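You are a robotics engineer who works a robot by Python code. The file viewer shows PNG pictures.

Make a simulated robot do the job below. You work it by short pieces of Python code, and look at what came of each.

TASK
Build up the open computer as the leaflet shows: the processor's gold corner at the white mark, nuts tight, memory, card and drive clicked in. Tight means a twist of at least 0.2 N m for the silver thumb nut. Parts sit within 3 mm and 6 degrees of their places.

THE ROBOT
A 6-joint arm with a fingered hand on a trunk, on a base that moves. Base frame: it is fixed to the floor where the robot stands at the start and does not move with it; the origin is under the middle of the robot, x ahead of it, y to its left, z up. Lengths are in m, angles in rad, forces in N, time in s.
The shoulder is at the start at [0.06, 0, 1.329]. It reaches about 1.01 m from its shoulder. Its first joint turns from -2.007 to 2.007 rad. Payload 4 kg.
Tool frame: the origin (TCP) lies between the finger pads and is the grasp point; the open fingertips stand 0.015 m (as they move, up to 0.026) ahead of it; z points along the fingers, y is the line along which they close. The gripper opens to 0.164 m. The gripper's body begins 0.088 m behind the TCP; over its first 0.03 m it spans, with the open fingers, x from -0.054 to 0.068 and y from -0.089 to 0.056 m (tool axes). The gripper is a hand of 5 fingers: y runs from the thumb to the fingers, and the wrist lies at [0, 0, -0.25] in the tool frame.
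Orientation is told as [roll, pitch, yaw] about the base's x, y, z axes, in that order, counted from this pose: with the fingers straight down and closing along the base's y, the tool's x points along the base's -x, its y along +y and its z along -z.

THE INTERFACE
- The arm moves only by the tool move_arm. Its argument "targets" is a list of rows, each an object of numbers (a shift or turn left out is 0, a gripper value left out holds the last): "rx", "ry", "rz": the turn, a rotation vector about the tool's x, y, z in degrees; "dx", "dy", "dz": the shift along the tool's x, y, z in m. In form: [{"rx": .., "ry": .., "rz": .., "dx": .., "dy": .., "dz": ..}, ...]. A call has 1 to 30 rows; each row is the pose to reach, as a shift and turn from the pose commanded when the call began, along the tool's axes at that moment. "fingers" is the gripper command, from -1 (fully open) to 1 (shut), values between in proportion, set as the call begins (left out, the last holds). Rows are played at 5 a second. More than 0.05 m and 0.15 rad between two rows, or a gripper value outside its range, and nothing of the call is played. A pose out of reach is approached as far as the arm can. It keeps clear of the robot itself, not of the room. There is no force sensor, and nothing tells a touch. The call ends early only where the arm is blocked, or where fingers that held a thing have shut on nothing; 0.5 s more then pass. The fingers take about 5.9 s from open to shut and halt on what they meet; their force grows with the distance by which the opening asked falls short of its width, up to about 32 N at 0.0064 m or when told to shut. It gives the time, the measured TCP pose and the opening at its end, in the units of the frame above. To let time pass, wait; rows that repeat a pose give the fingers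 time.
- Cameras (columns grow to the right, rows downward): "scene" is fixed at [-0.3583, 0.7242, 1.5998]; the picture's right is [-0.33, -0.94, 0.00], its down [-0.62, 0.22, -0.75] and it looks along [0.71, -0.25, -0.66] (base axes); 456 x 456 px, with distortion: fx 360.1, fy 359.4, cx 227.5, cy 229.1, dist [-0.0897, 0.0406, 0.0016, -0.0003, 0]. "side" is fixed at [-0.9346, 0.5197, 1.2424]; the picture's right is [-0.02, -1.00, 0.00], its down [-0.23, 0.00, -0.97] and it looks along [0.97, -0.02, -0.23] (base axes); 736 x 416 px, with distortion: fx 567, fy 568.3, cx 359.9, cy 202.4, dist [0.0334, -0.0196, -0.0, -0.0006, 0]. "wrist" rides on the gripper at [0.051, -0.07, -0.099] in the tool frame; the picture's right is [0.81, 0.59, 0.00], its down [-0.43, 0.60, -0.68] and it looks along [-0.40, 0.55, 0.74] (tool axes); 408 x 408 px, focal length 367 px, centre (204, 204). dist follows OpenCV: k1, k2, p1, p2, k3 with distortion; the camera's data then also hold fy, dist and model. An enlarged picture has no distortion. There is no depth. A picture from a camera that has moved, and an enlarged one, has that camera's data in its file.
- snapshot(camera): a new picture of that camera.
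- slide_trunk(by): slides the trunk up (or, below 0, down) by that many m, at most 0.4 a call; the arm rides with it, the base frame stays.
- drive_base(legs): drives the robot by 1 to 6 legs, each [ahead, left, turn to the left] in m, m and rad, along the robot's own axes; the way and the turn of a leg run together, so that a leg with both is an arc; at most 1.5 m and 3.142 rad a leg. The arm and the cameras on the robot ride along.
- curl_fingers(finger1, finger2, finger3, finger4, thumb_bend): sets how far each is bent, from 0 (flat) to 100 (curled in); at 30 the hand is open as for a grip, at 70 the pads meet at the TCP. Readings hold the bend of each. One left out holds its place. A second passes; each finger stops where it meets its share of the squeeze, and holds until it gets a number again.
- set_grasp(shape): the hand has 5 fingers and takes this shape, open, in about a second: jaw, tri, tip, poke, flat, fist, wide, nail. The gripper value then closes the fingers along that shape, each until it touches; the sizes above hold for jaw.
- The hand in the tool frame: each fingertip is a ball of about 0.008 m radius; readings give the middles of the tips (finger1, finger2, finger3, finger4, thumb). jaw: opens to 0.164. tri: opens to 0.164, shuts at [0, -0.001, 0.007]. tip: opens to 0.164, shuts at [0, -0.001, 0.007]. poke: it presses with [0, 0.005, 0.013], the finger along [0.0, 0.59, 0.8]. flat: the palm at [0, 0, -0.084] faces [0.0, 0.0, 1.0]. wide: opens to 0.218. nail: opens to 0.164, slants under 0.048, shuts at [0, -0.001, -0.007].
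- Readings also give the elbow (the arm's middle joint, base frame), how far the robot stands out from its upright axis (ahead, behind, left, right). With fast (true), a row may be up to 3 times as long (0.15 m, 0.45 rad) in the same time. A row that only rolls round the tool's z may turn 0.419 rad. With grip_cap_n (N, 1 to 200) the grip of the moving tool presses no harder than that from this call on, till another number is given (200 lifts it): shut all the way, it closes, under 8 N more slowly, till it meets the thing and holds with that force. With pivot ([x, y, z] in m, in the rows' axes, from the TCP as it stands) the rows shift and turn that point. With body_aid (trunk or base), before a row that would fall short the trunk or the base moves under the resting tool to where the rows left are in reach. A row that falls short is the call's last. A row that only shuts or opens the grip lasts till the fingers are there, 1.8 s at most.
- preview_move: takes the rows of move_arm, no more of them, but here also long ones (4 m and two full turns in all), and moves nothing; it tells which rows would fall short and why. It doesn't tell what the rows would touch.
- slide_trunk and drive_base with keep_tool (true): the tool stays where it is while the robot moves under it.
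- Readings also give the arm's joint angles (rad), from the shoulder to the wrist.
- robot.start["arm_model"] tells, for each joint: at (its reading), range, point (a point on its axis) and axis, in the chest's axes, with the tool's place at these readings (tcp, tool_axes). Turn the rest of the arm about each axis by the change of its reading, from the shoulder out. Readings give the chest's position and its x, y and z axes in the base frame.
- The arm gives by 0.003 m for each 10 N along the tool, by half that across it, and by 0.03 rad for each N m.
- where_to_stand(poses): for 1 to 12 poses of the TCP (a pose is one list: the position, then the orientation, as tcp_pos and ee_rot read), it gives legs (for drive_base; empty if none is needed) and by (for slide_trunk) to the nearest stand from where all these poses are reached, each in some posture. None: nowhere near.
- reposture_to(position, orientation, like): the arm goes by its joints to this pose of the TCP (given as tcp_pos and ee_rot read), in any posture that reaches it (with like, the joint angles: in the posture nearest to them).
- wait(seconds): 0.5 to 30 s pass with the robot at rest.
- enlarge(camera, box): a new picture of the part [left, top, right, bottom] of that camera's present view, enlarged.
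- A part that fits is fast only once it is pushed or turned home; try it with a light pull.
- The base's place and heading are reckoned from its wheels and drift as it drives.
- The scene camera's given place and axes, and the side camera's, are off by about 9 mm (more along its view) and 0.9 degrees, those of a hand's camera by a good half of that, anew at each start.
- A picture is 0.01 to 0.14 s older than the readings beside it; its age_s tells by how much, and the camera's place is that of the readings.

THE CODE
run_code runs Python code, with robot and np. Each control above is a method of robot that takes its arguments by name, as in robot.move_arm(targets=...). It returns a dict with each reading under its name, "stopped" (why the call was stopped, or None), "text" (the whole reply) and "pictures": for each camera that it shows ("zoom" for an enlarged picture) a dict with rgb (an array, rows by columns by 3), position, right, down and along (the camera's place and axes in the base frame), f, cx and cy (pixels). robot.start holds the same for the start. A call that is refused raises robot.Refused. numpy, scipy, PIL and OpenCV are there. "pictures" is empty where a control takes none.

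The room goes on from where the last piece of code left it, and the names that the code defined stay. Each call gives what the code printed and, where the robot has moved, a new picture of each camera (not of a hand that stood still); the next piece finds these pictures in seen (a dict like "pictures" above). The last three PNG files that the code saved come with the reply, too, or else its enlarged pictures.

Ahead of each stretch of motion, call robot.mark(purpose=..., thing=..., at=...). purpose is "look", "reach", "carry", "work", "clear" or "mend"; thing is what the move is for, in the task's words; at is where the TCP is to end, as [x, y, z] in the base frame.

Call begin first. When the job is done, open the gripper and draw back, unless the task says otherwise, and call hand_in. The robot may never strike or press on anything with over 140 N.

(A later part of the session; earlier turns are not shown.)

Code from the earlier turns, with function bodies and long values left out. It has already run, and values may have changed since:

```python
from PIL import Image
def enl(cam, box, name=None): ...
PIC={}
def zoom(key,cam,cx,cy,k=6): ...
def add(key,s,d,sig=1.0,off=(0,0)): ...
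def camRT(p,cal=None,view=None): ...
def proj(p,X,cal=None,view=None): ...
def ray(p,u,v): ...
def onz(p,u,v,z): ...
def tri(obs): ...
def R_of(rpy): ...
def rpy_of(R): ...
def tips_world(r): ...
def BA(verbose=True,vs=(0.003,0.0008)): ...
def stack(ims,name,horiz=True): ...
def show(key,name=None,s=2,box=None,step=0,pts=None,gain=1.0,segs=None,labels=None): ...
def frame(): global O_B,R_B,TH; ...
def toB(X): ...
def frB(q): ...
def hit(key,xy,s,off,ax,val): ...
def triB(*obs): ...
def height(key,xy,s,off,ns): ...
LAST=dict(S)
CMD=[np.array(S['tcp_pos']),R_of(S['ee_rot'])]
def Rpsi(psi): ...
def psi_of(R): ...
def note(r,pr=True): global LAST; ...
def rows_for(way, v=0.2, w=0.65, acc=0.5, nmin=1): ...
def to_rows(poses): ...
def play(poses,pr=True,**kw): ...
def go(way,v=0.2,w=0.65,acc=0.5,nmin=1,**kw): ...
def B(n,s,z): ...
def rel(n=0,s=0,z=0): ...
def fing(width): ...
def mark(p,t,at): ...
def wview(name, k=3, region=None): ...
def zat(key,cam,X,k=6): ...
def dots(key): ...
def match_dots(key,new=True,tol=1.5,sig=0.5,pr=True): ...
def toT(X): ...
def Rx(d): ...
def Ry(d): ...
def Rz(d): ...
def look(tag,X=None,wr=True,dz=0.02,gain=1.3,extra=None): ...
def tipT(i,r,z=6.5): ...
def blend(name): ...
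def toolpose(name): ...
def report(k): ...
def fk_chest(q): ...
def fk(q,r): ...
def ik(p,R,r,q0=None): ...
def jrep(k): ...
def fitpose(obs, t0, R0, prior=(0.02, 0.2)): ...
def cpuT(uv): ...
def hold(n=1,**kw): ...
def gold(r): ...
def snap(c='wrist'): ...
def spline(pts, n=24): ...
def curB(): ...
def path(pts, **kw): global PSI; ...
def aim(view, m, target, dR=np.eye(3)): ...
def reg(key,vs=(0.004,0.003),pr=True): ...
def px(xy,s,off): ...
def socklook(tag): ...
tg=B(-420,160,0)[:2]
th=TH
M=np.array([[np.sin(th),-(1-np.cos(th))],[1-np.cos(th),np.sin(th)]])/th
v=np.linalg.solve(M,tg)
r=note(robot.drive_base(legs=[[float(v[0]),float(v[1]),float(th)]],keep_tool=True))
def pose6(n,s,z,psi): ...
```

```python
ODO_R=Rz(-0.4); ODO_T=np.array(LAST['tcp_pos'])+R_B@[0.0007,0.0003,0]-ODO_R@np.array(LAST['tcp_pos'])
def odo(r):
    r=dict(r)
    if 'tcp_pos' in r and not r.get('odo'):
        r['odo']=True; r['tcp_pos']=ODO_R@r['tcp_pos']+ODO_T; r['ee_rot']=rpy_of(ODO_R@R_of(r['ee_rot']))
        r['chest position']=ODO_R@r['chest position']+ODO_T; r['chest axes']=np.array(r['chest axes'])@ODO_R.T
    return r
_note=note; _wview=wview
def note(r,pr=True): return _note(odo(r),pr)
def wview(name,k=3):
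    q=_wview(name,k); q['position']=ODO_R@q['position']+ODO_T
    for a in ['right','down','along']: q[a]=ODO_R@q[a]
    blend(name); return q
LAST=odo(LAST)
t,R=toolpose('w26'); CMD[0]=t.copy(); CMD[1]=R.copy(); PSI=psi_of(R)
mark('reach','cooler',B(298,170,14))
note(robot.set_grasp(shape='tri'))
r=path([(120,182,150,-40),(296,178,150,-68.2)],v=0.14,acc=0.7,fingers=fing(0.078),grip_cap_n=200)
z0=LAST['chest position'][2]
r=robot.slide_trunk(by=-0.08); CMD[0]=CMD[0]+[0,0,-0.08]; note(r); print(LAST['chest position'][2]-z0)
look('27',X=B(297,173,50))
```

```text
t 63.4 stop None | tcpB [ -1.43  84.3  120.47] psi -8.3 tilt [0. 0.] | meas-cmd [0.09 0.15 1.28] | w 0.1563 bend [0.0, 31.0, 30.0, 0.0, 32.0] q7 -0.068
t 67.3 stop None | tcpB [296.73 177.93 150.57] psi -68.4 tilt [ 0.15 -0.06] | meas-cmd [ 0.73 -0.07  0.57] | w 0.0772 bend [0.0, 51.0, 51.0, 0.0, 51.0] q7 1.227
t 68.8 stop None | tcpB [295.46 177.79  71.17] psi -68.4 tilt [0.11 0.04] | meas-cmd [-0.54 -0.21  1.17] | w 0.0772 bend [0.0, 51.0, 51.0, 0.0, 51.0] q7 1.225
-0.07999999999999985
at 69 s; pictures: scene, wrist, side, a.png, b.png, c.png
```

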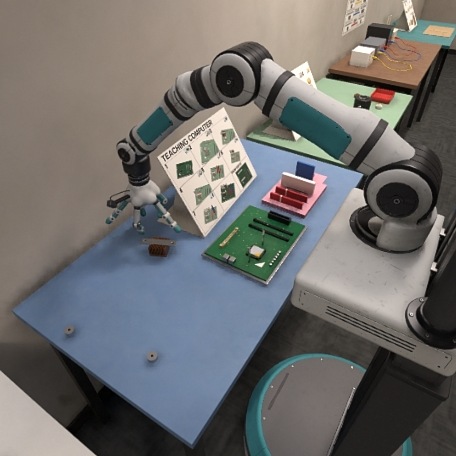

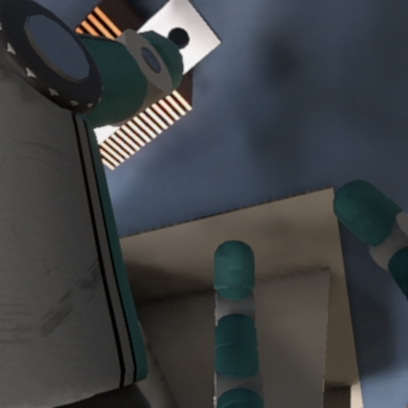

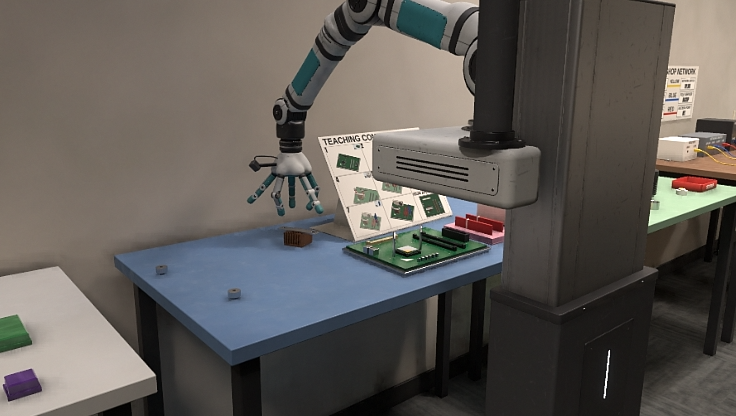

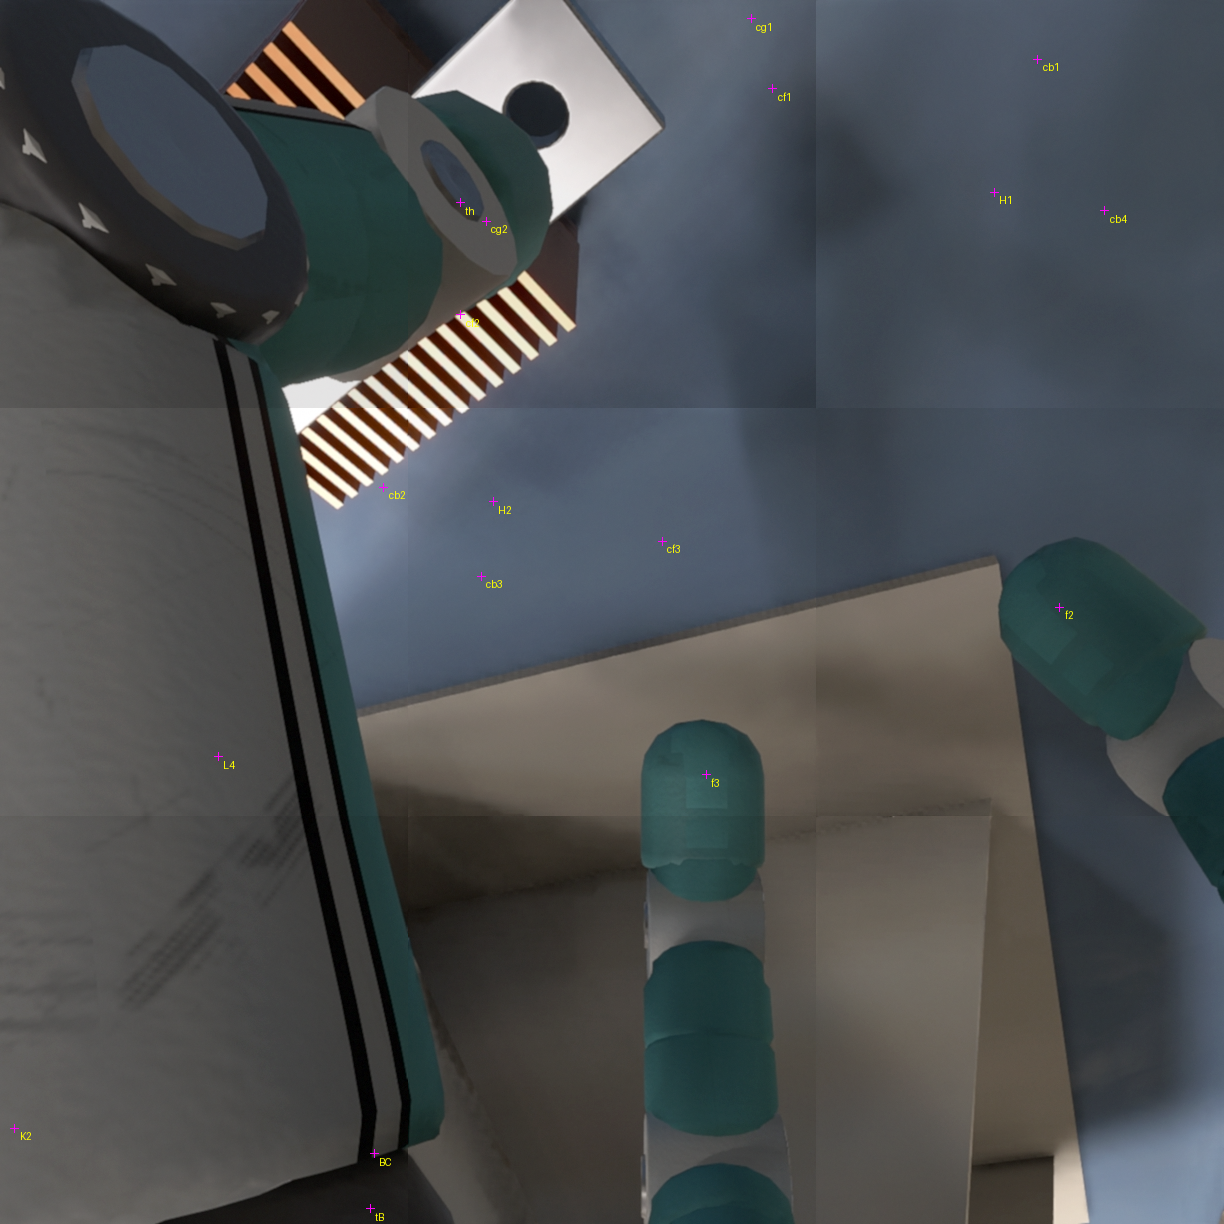

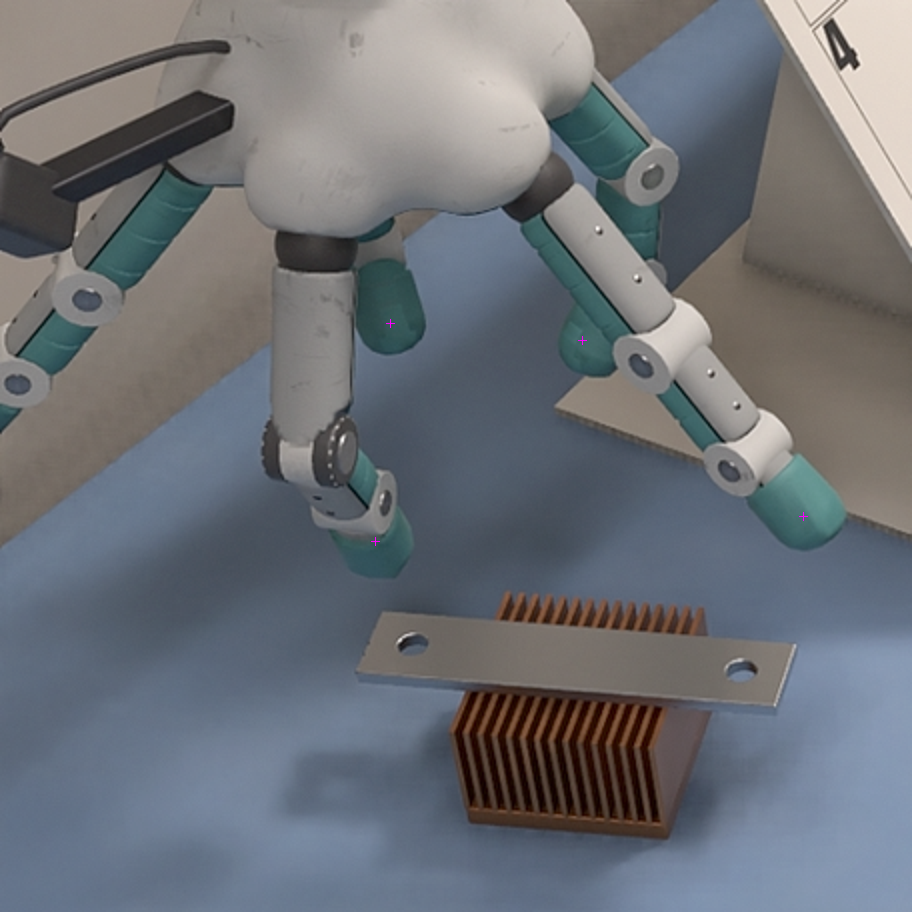

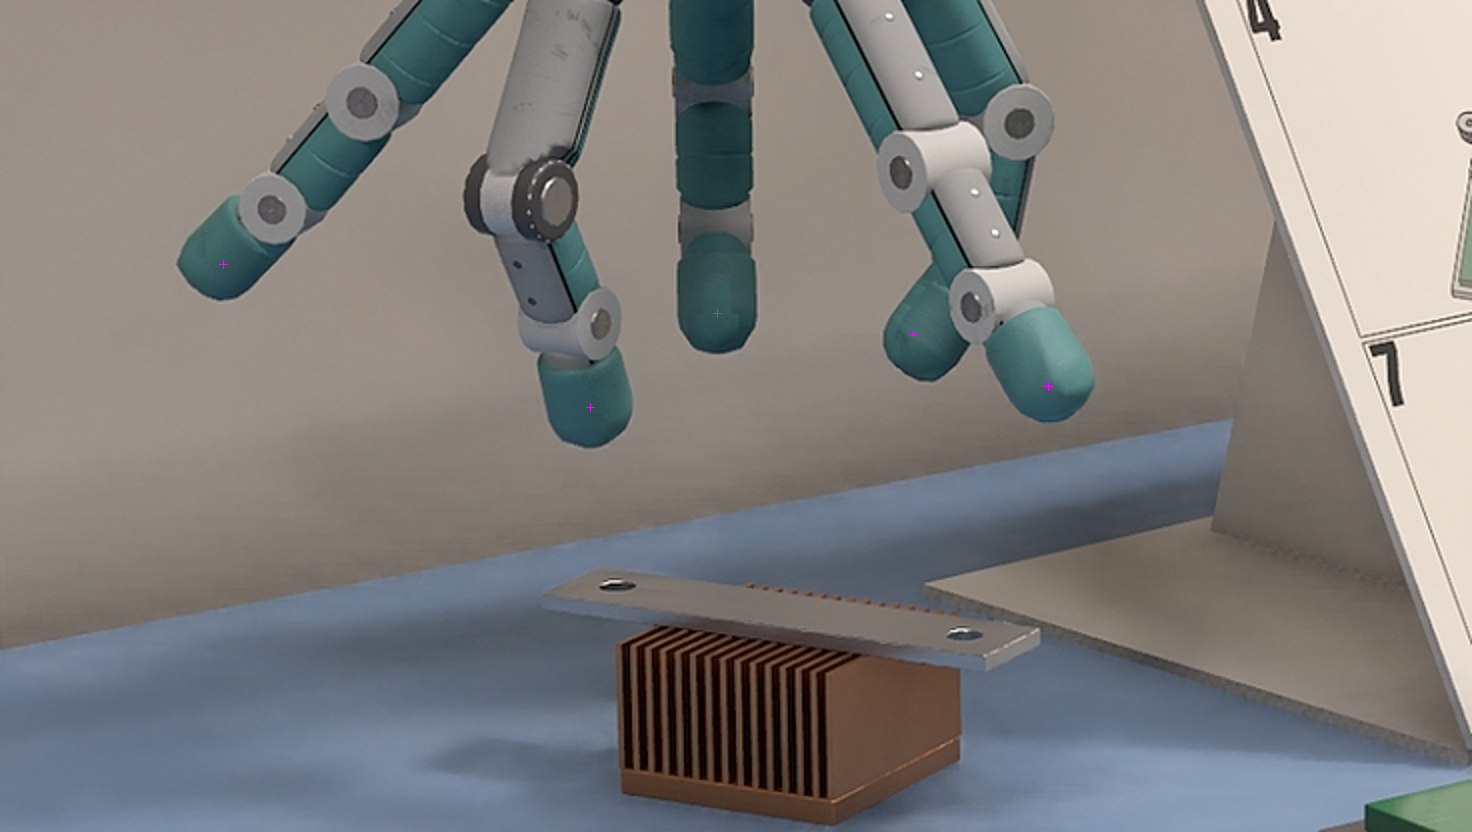

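```python
pp=dict(H1=((412.5,643),(617,584)),H2=((740.5,670),(965,633)),b1=((356,672),(543,594)),b2=((777,707),(986,656)),b3=((797,644),(1041,628)),f1=((450,728),(616,645)),f2=((655,746),(829,672)),f3=((704,609),(958,613)),g2=((668,839),(834,826)))
Q={n:triB(('sc_h27',a,2,(0,0)),('sd_h27',b,2,(0,0))) for n,(a,b) in pp.items()}
for n in Q: print(n,Q[n],hit('sc_h27',pp[n][0],2,(0,0),2,21.6) if n[0] in 'Hb' else '')
print('wrist H1',hit('w27',(536,115),1,(0,0),2,21.6))
zoom('sc_full2','scene',228,228,1); zoom('sd_full2','side',368,208,1)
def diffim(a,b): 
    A=PIC[a]['rgb'].astype(float);Bb=PIC[b]['rgb'].astype(float); return Image.fromarray(np.dstack([A.mean(2),Bb.mean(2),Bb.mean(2)]).astype(np.uint8))
diffim('sc_full','sc_full2').resize((1140,1140),Image.BICUBIC).save('a.png')
```

```text
H1 [280.02 215.39  22.26] [280.58 214.85  21.6 ]
H2 [200.4  177.78  22.25] [200.91 177.37  21.6 ]
b1 [285.76 230.84  21.38] [285.58 231.01  21.6 ]
b2 [183.9  183.62  21.97] [184.16 183.3   21.6 ]
b3 [194.28 162.07  21.99] [194.56 161.72  21.6 ]
f1 [254.54 231.13  17.01] 
f2 [204.03 209.56  18.67] 
f3 [226.75 161.31  18.03] 
g2 [204.81 209.04 -15.93] 
wrist H1 [281.35 215.14  21.6 ]
at 69 s; pictures: a.png
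```

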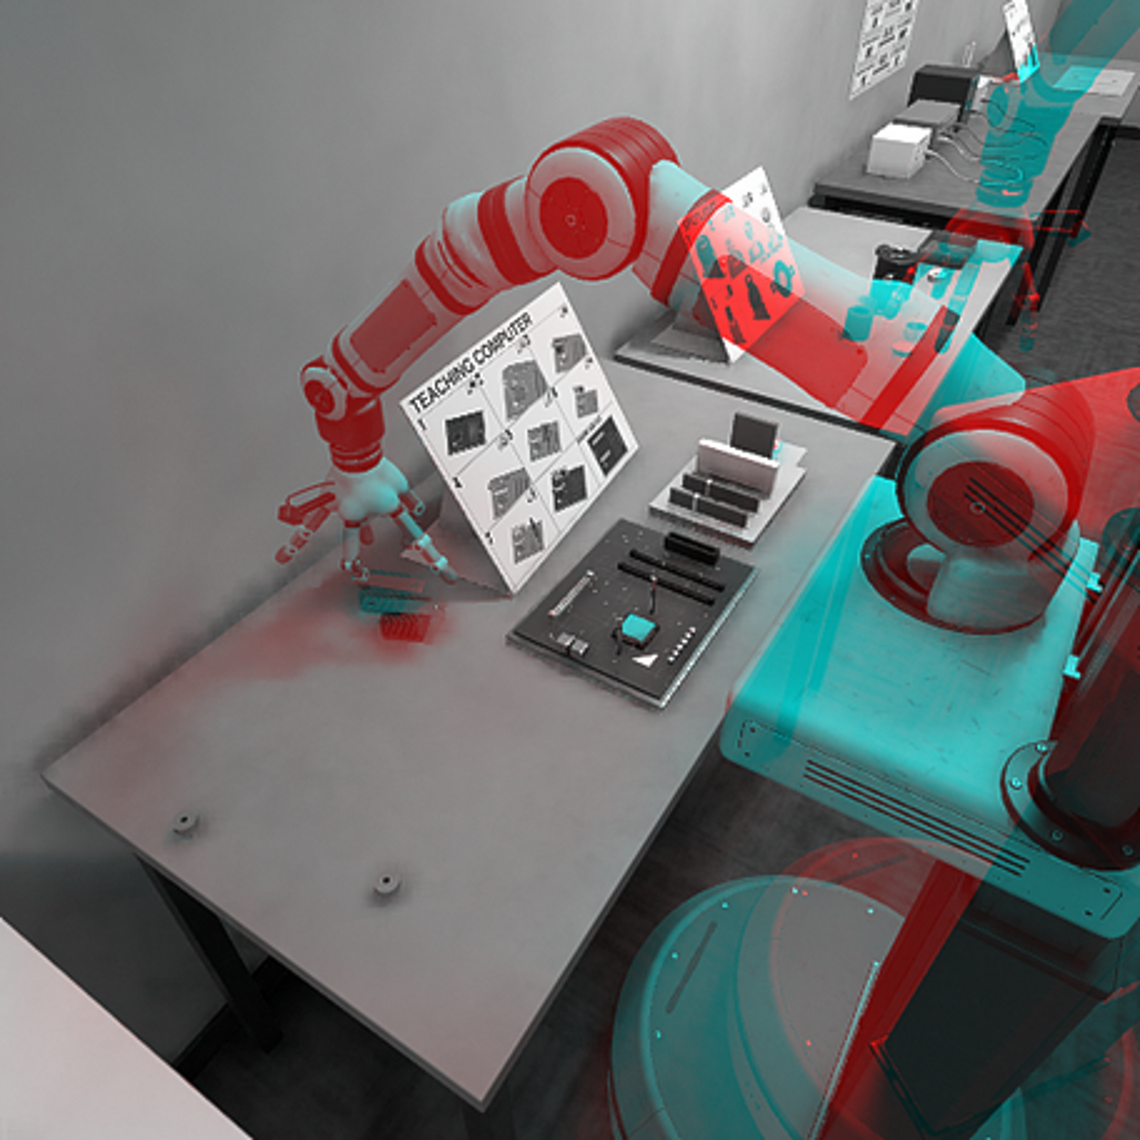

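```python
mark('reach','cooler',B(242.5,193,11.5))
r=path([(242.8,193,62,-64.8),(242.8,193,40,-64.8)],v=0.1)
look('28',X=B(242,196,25))
```

```text
t 70.6 stop None | tcpB [242.65 193.62  40.67] psi -64.8 tilt [-0.   -0.13] | meas-cmd [-0.15  0.62  0.67] | w 0.0772 bend [0.0, 51.0, 51.0, 0.0, 51.0] q7 1.189
at 71 s; pictures: scene, wrist, side, a.png, b.png, c.png
```

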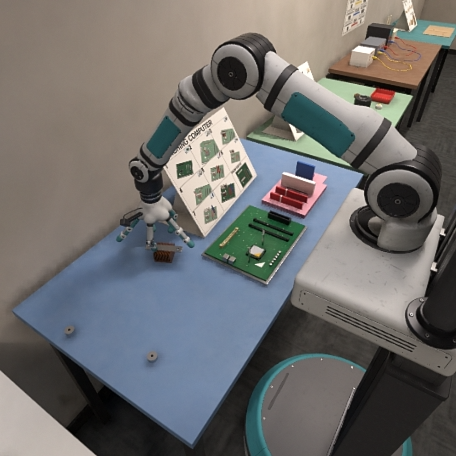

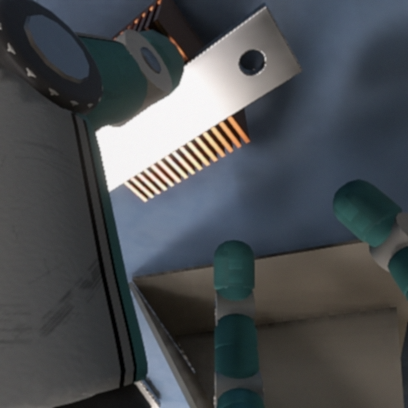

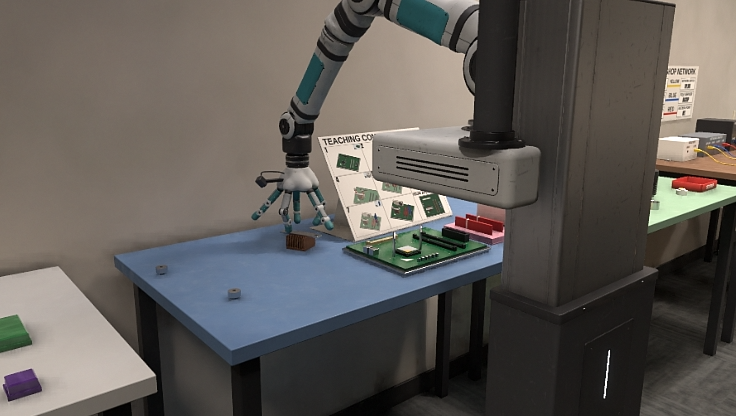

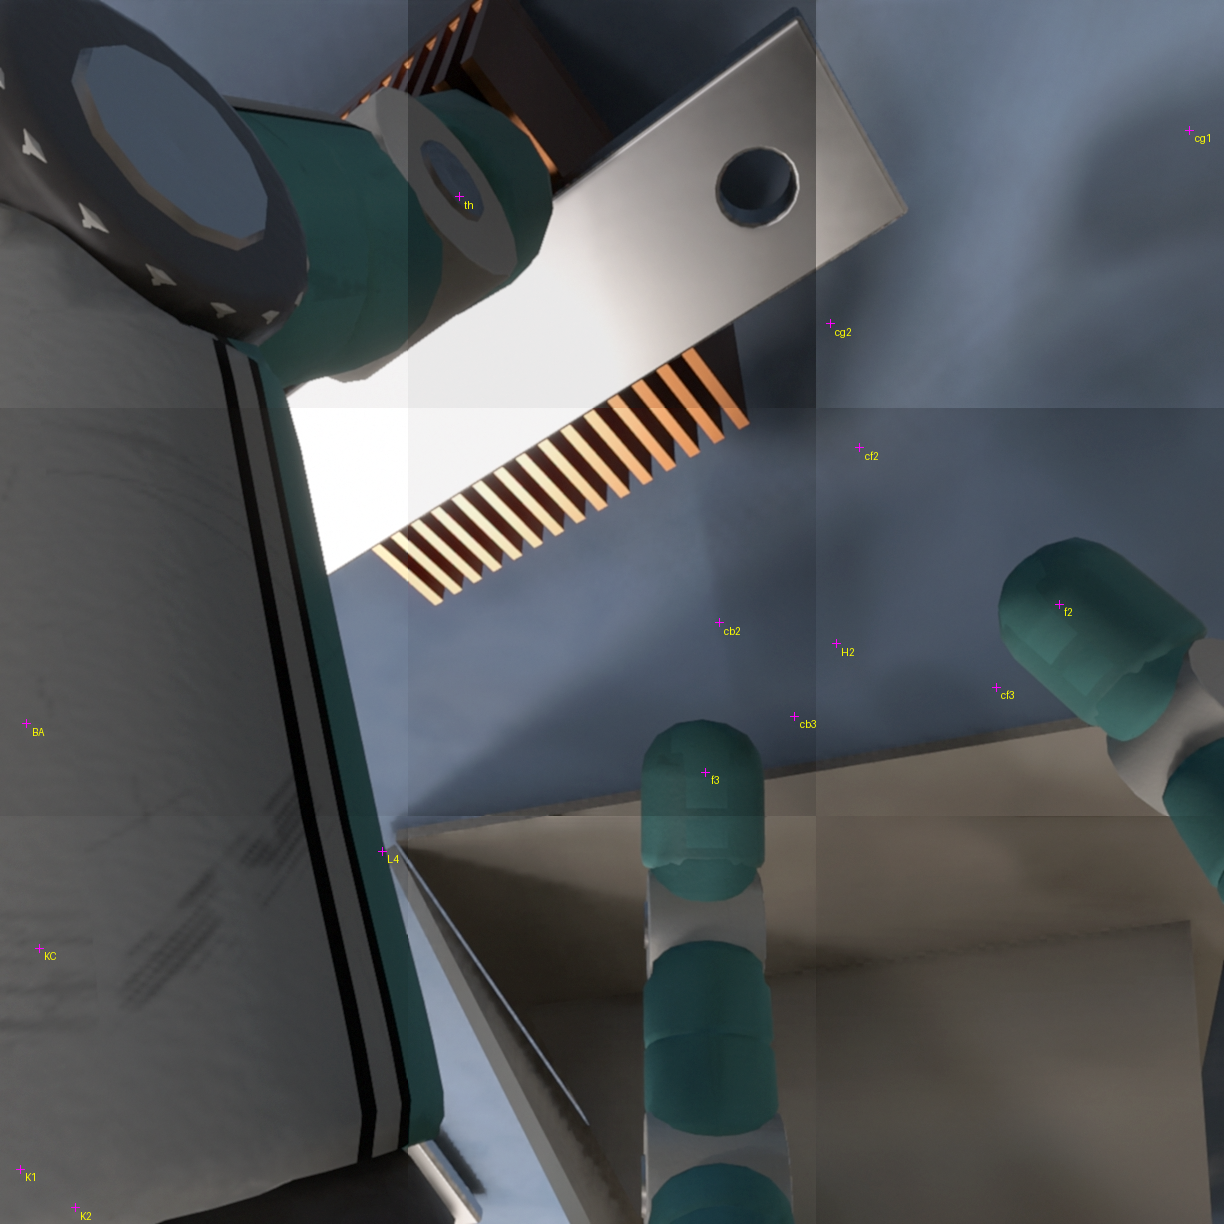

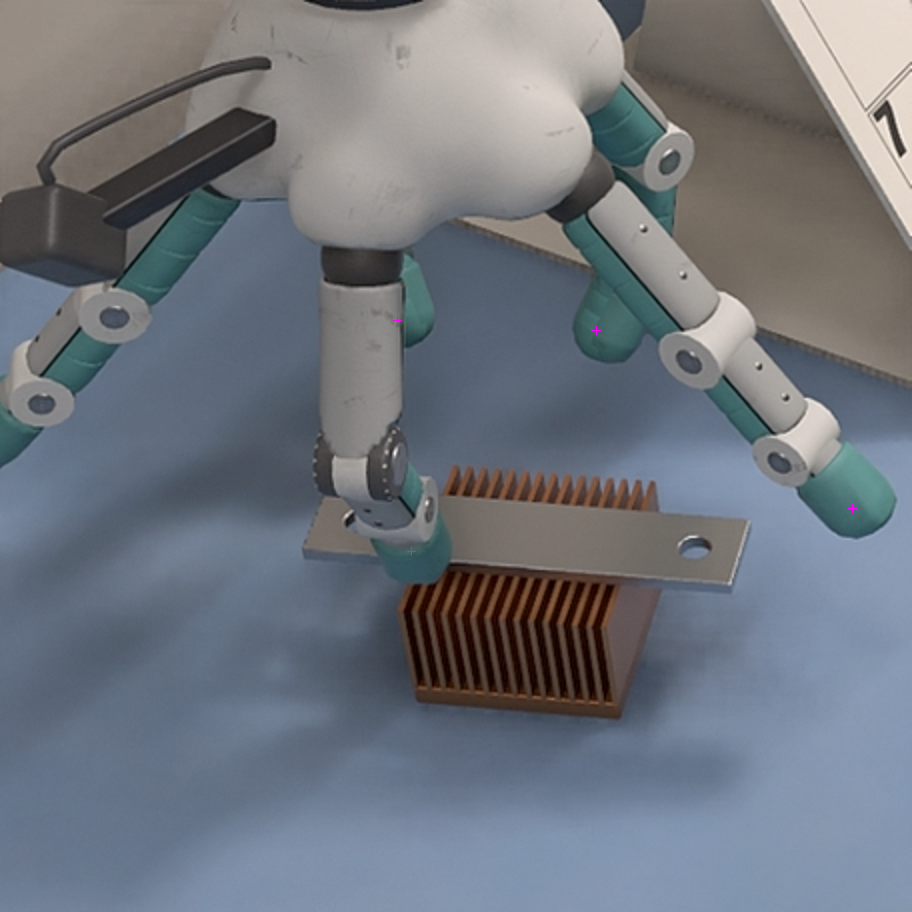

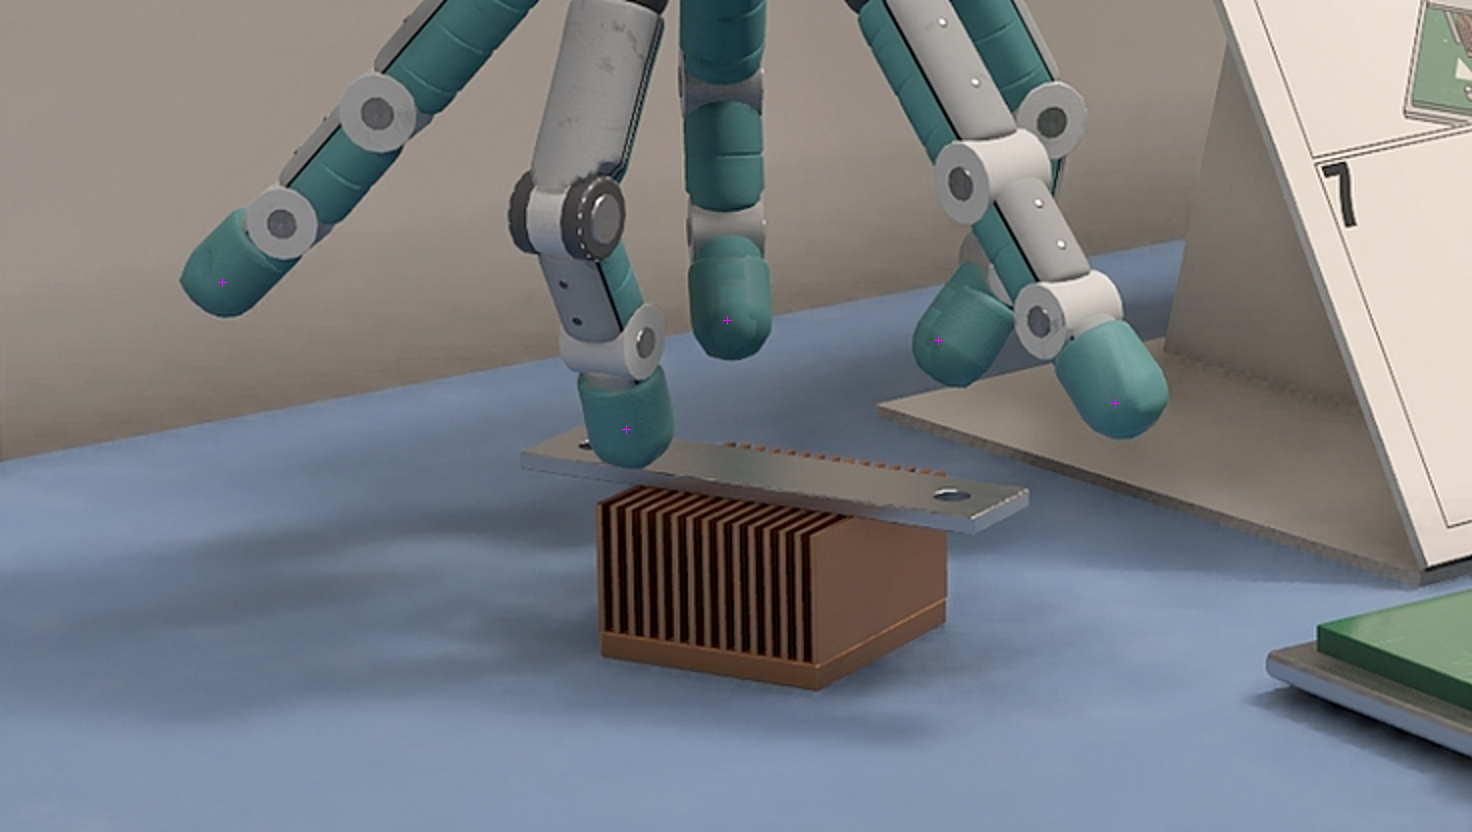

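```python
print(triB(('sc_h28',(694.5,546),2,(0,0)),('sd_h28',(952,494),2,(0,0))), hit('sc_h28',(694.5,546),2,(0,0),2,21.6), hit('w28',(757,187),1,(0,0),2,21.6))
import time
time.sleep(0.8)
zat('sc_h29','scene',B(242,196,25)); zat('sd_h29','side',B(242,196,25))
stack([diffim('sc_h28','sc_h29').resize((912,912)),diffim('sd_h28','sd_h29').crop((200,0,600,416)).resize((800,832))],'a.png')
```

```text
[171.48 188.85  21.95] [171.74 188.63  21.6 ] [251.44 227.61  21.6 ]
at 71 s; pictures: a.png
```

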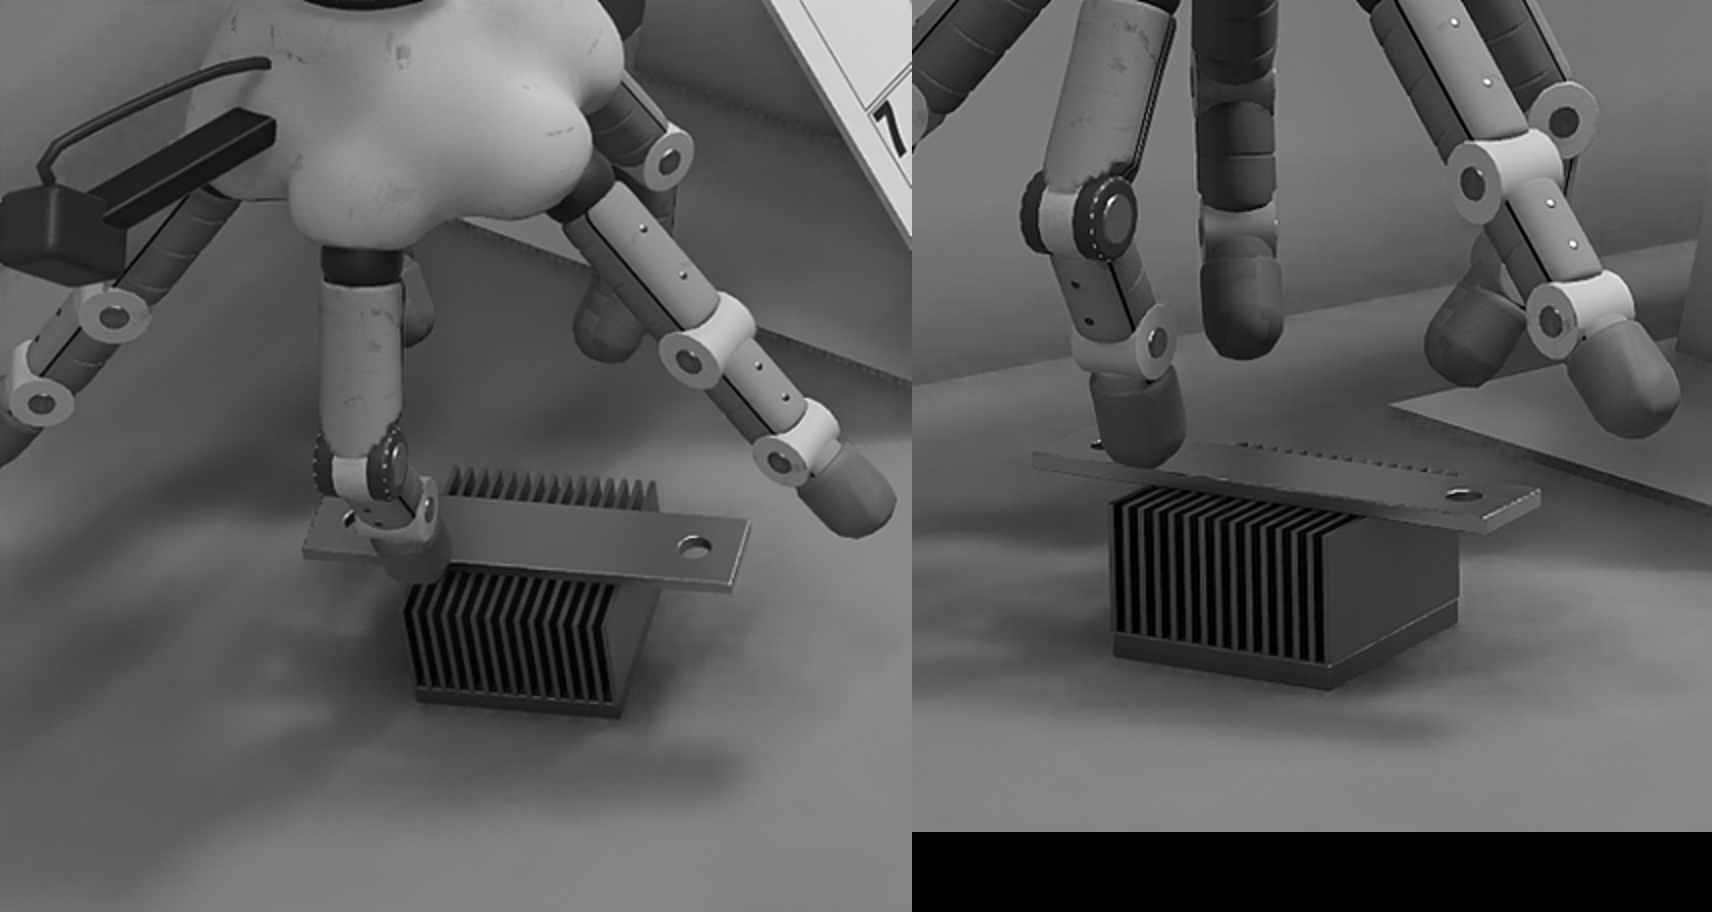

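```python
note(robot.wait(seconds=1.0))
zat('sc_h29','scene',B(242,196,25)); zat('sd_h29','side',B(242,196,25))
stack([diffim('sc_h28','sc_h29').resize((912,912)),diffim('sd_h28','sd_h29').crop((200,0,600,416)).resize((800,832))],'a.png')
```

```text
t 71.6 stop None | tcpB [242.82 193.99  40.67] psi -64.9 tilt [-0.   -0.13] | meas-cmd [0.02 0.99 0.67] | w 0.0772 bend [0.0, 51.0, 51.0, 0.0, 51.0] q7 1.189
at 72 s; pictures: scene, wrist, side, a.png
```

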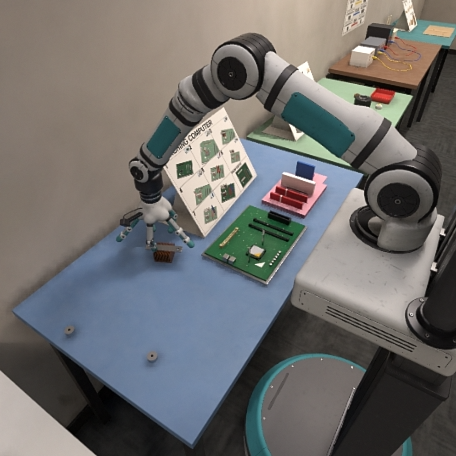

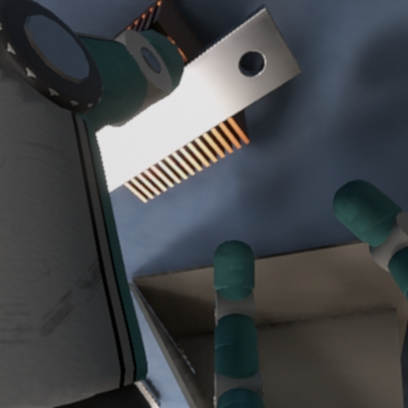

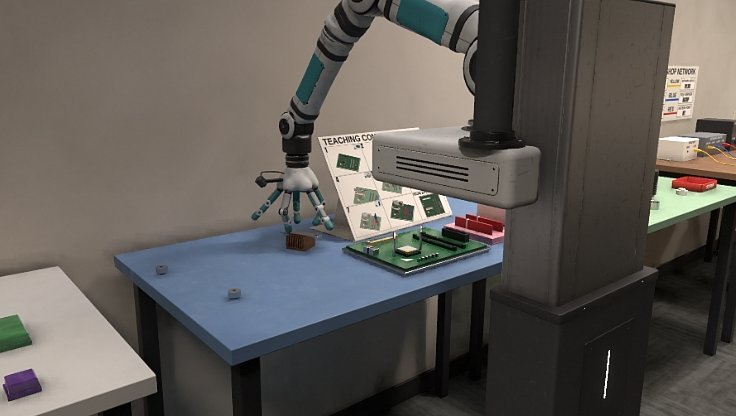

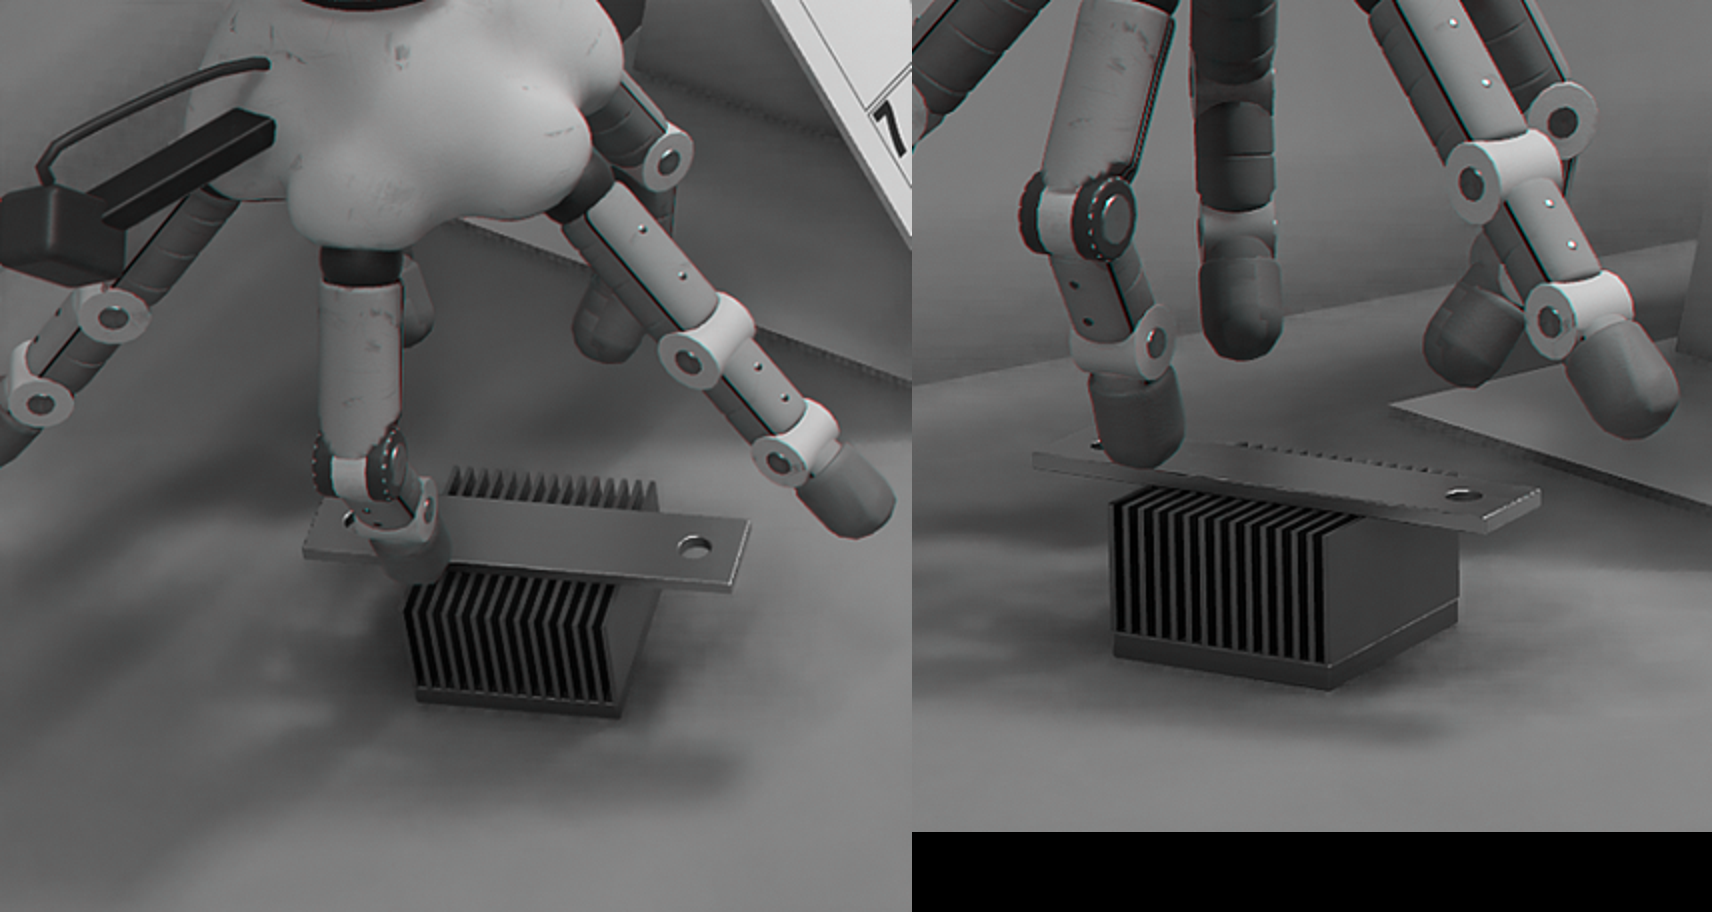

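```python
mark('reach','cooler',B(213,204.5,11.5))
r=path([(213,204.2,43,-64),(213,204.2,30,-64),(213,204.2,11.5,-64)],v=0.06)
look('30',X=B(213,204,20))
```

```text
t 73.4 stop None | tcpB [213.15 203.83  11.97] psi -64.3 tilt [-0.   -0.13] | meas-cmd [ 0.15 -0.37  0.47] | w 0.0772 bend [0.0, 51.0, 51.0, 0.0, 51.0] q7 1.206
at 73 s; pictures: scene, wrist, side, a.png, b.png, c.png
```

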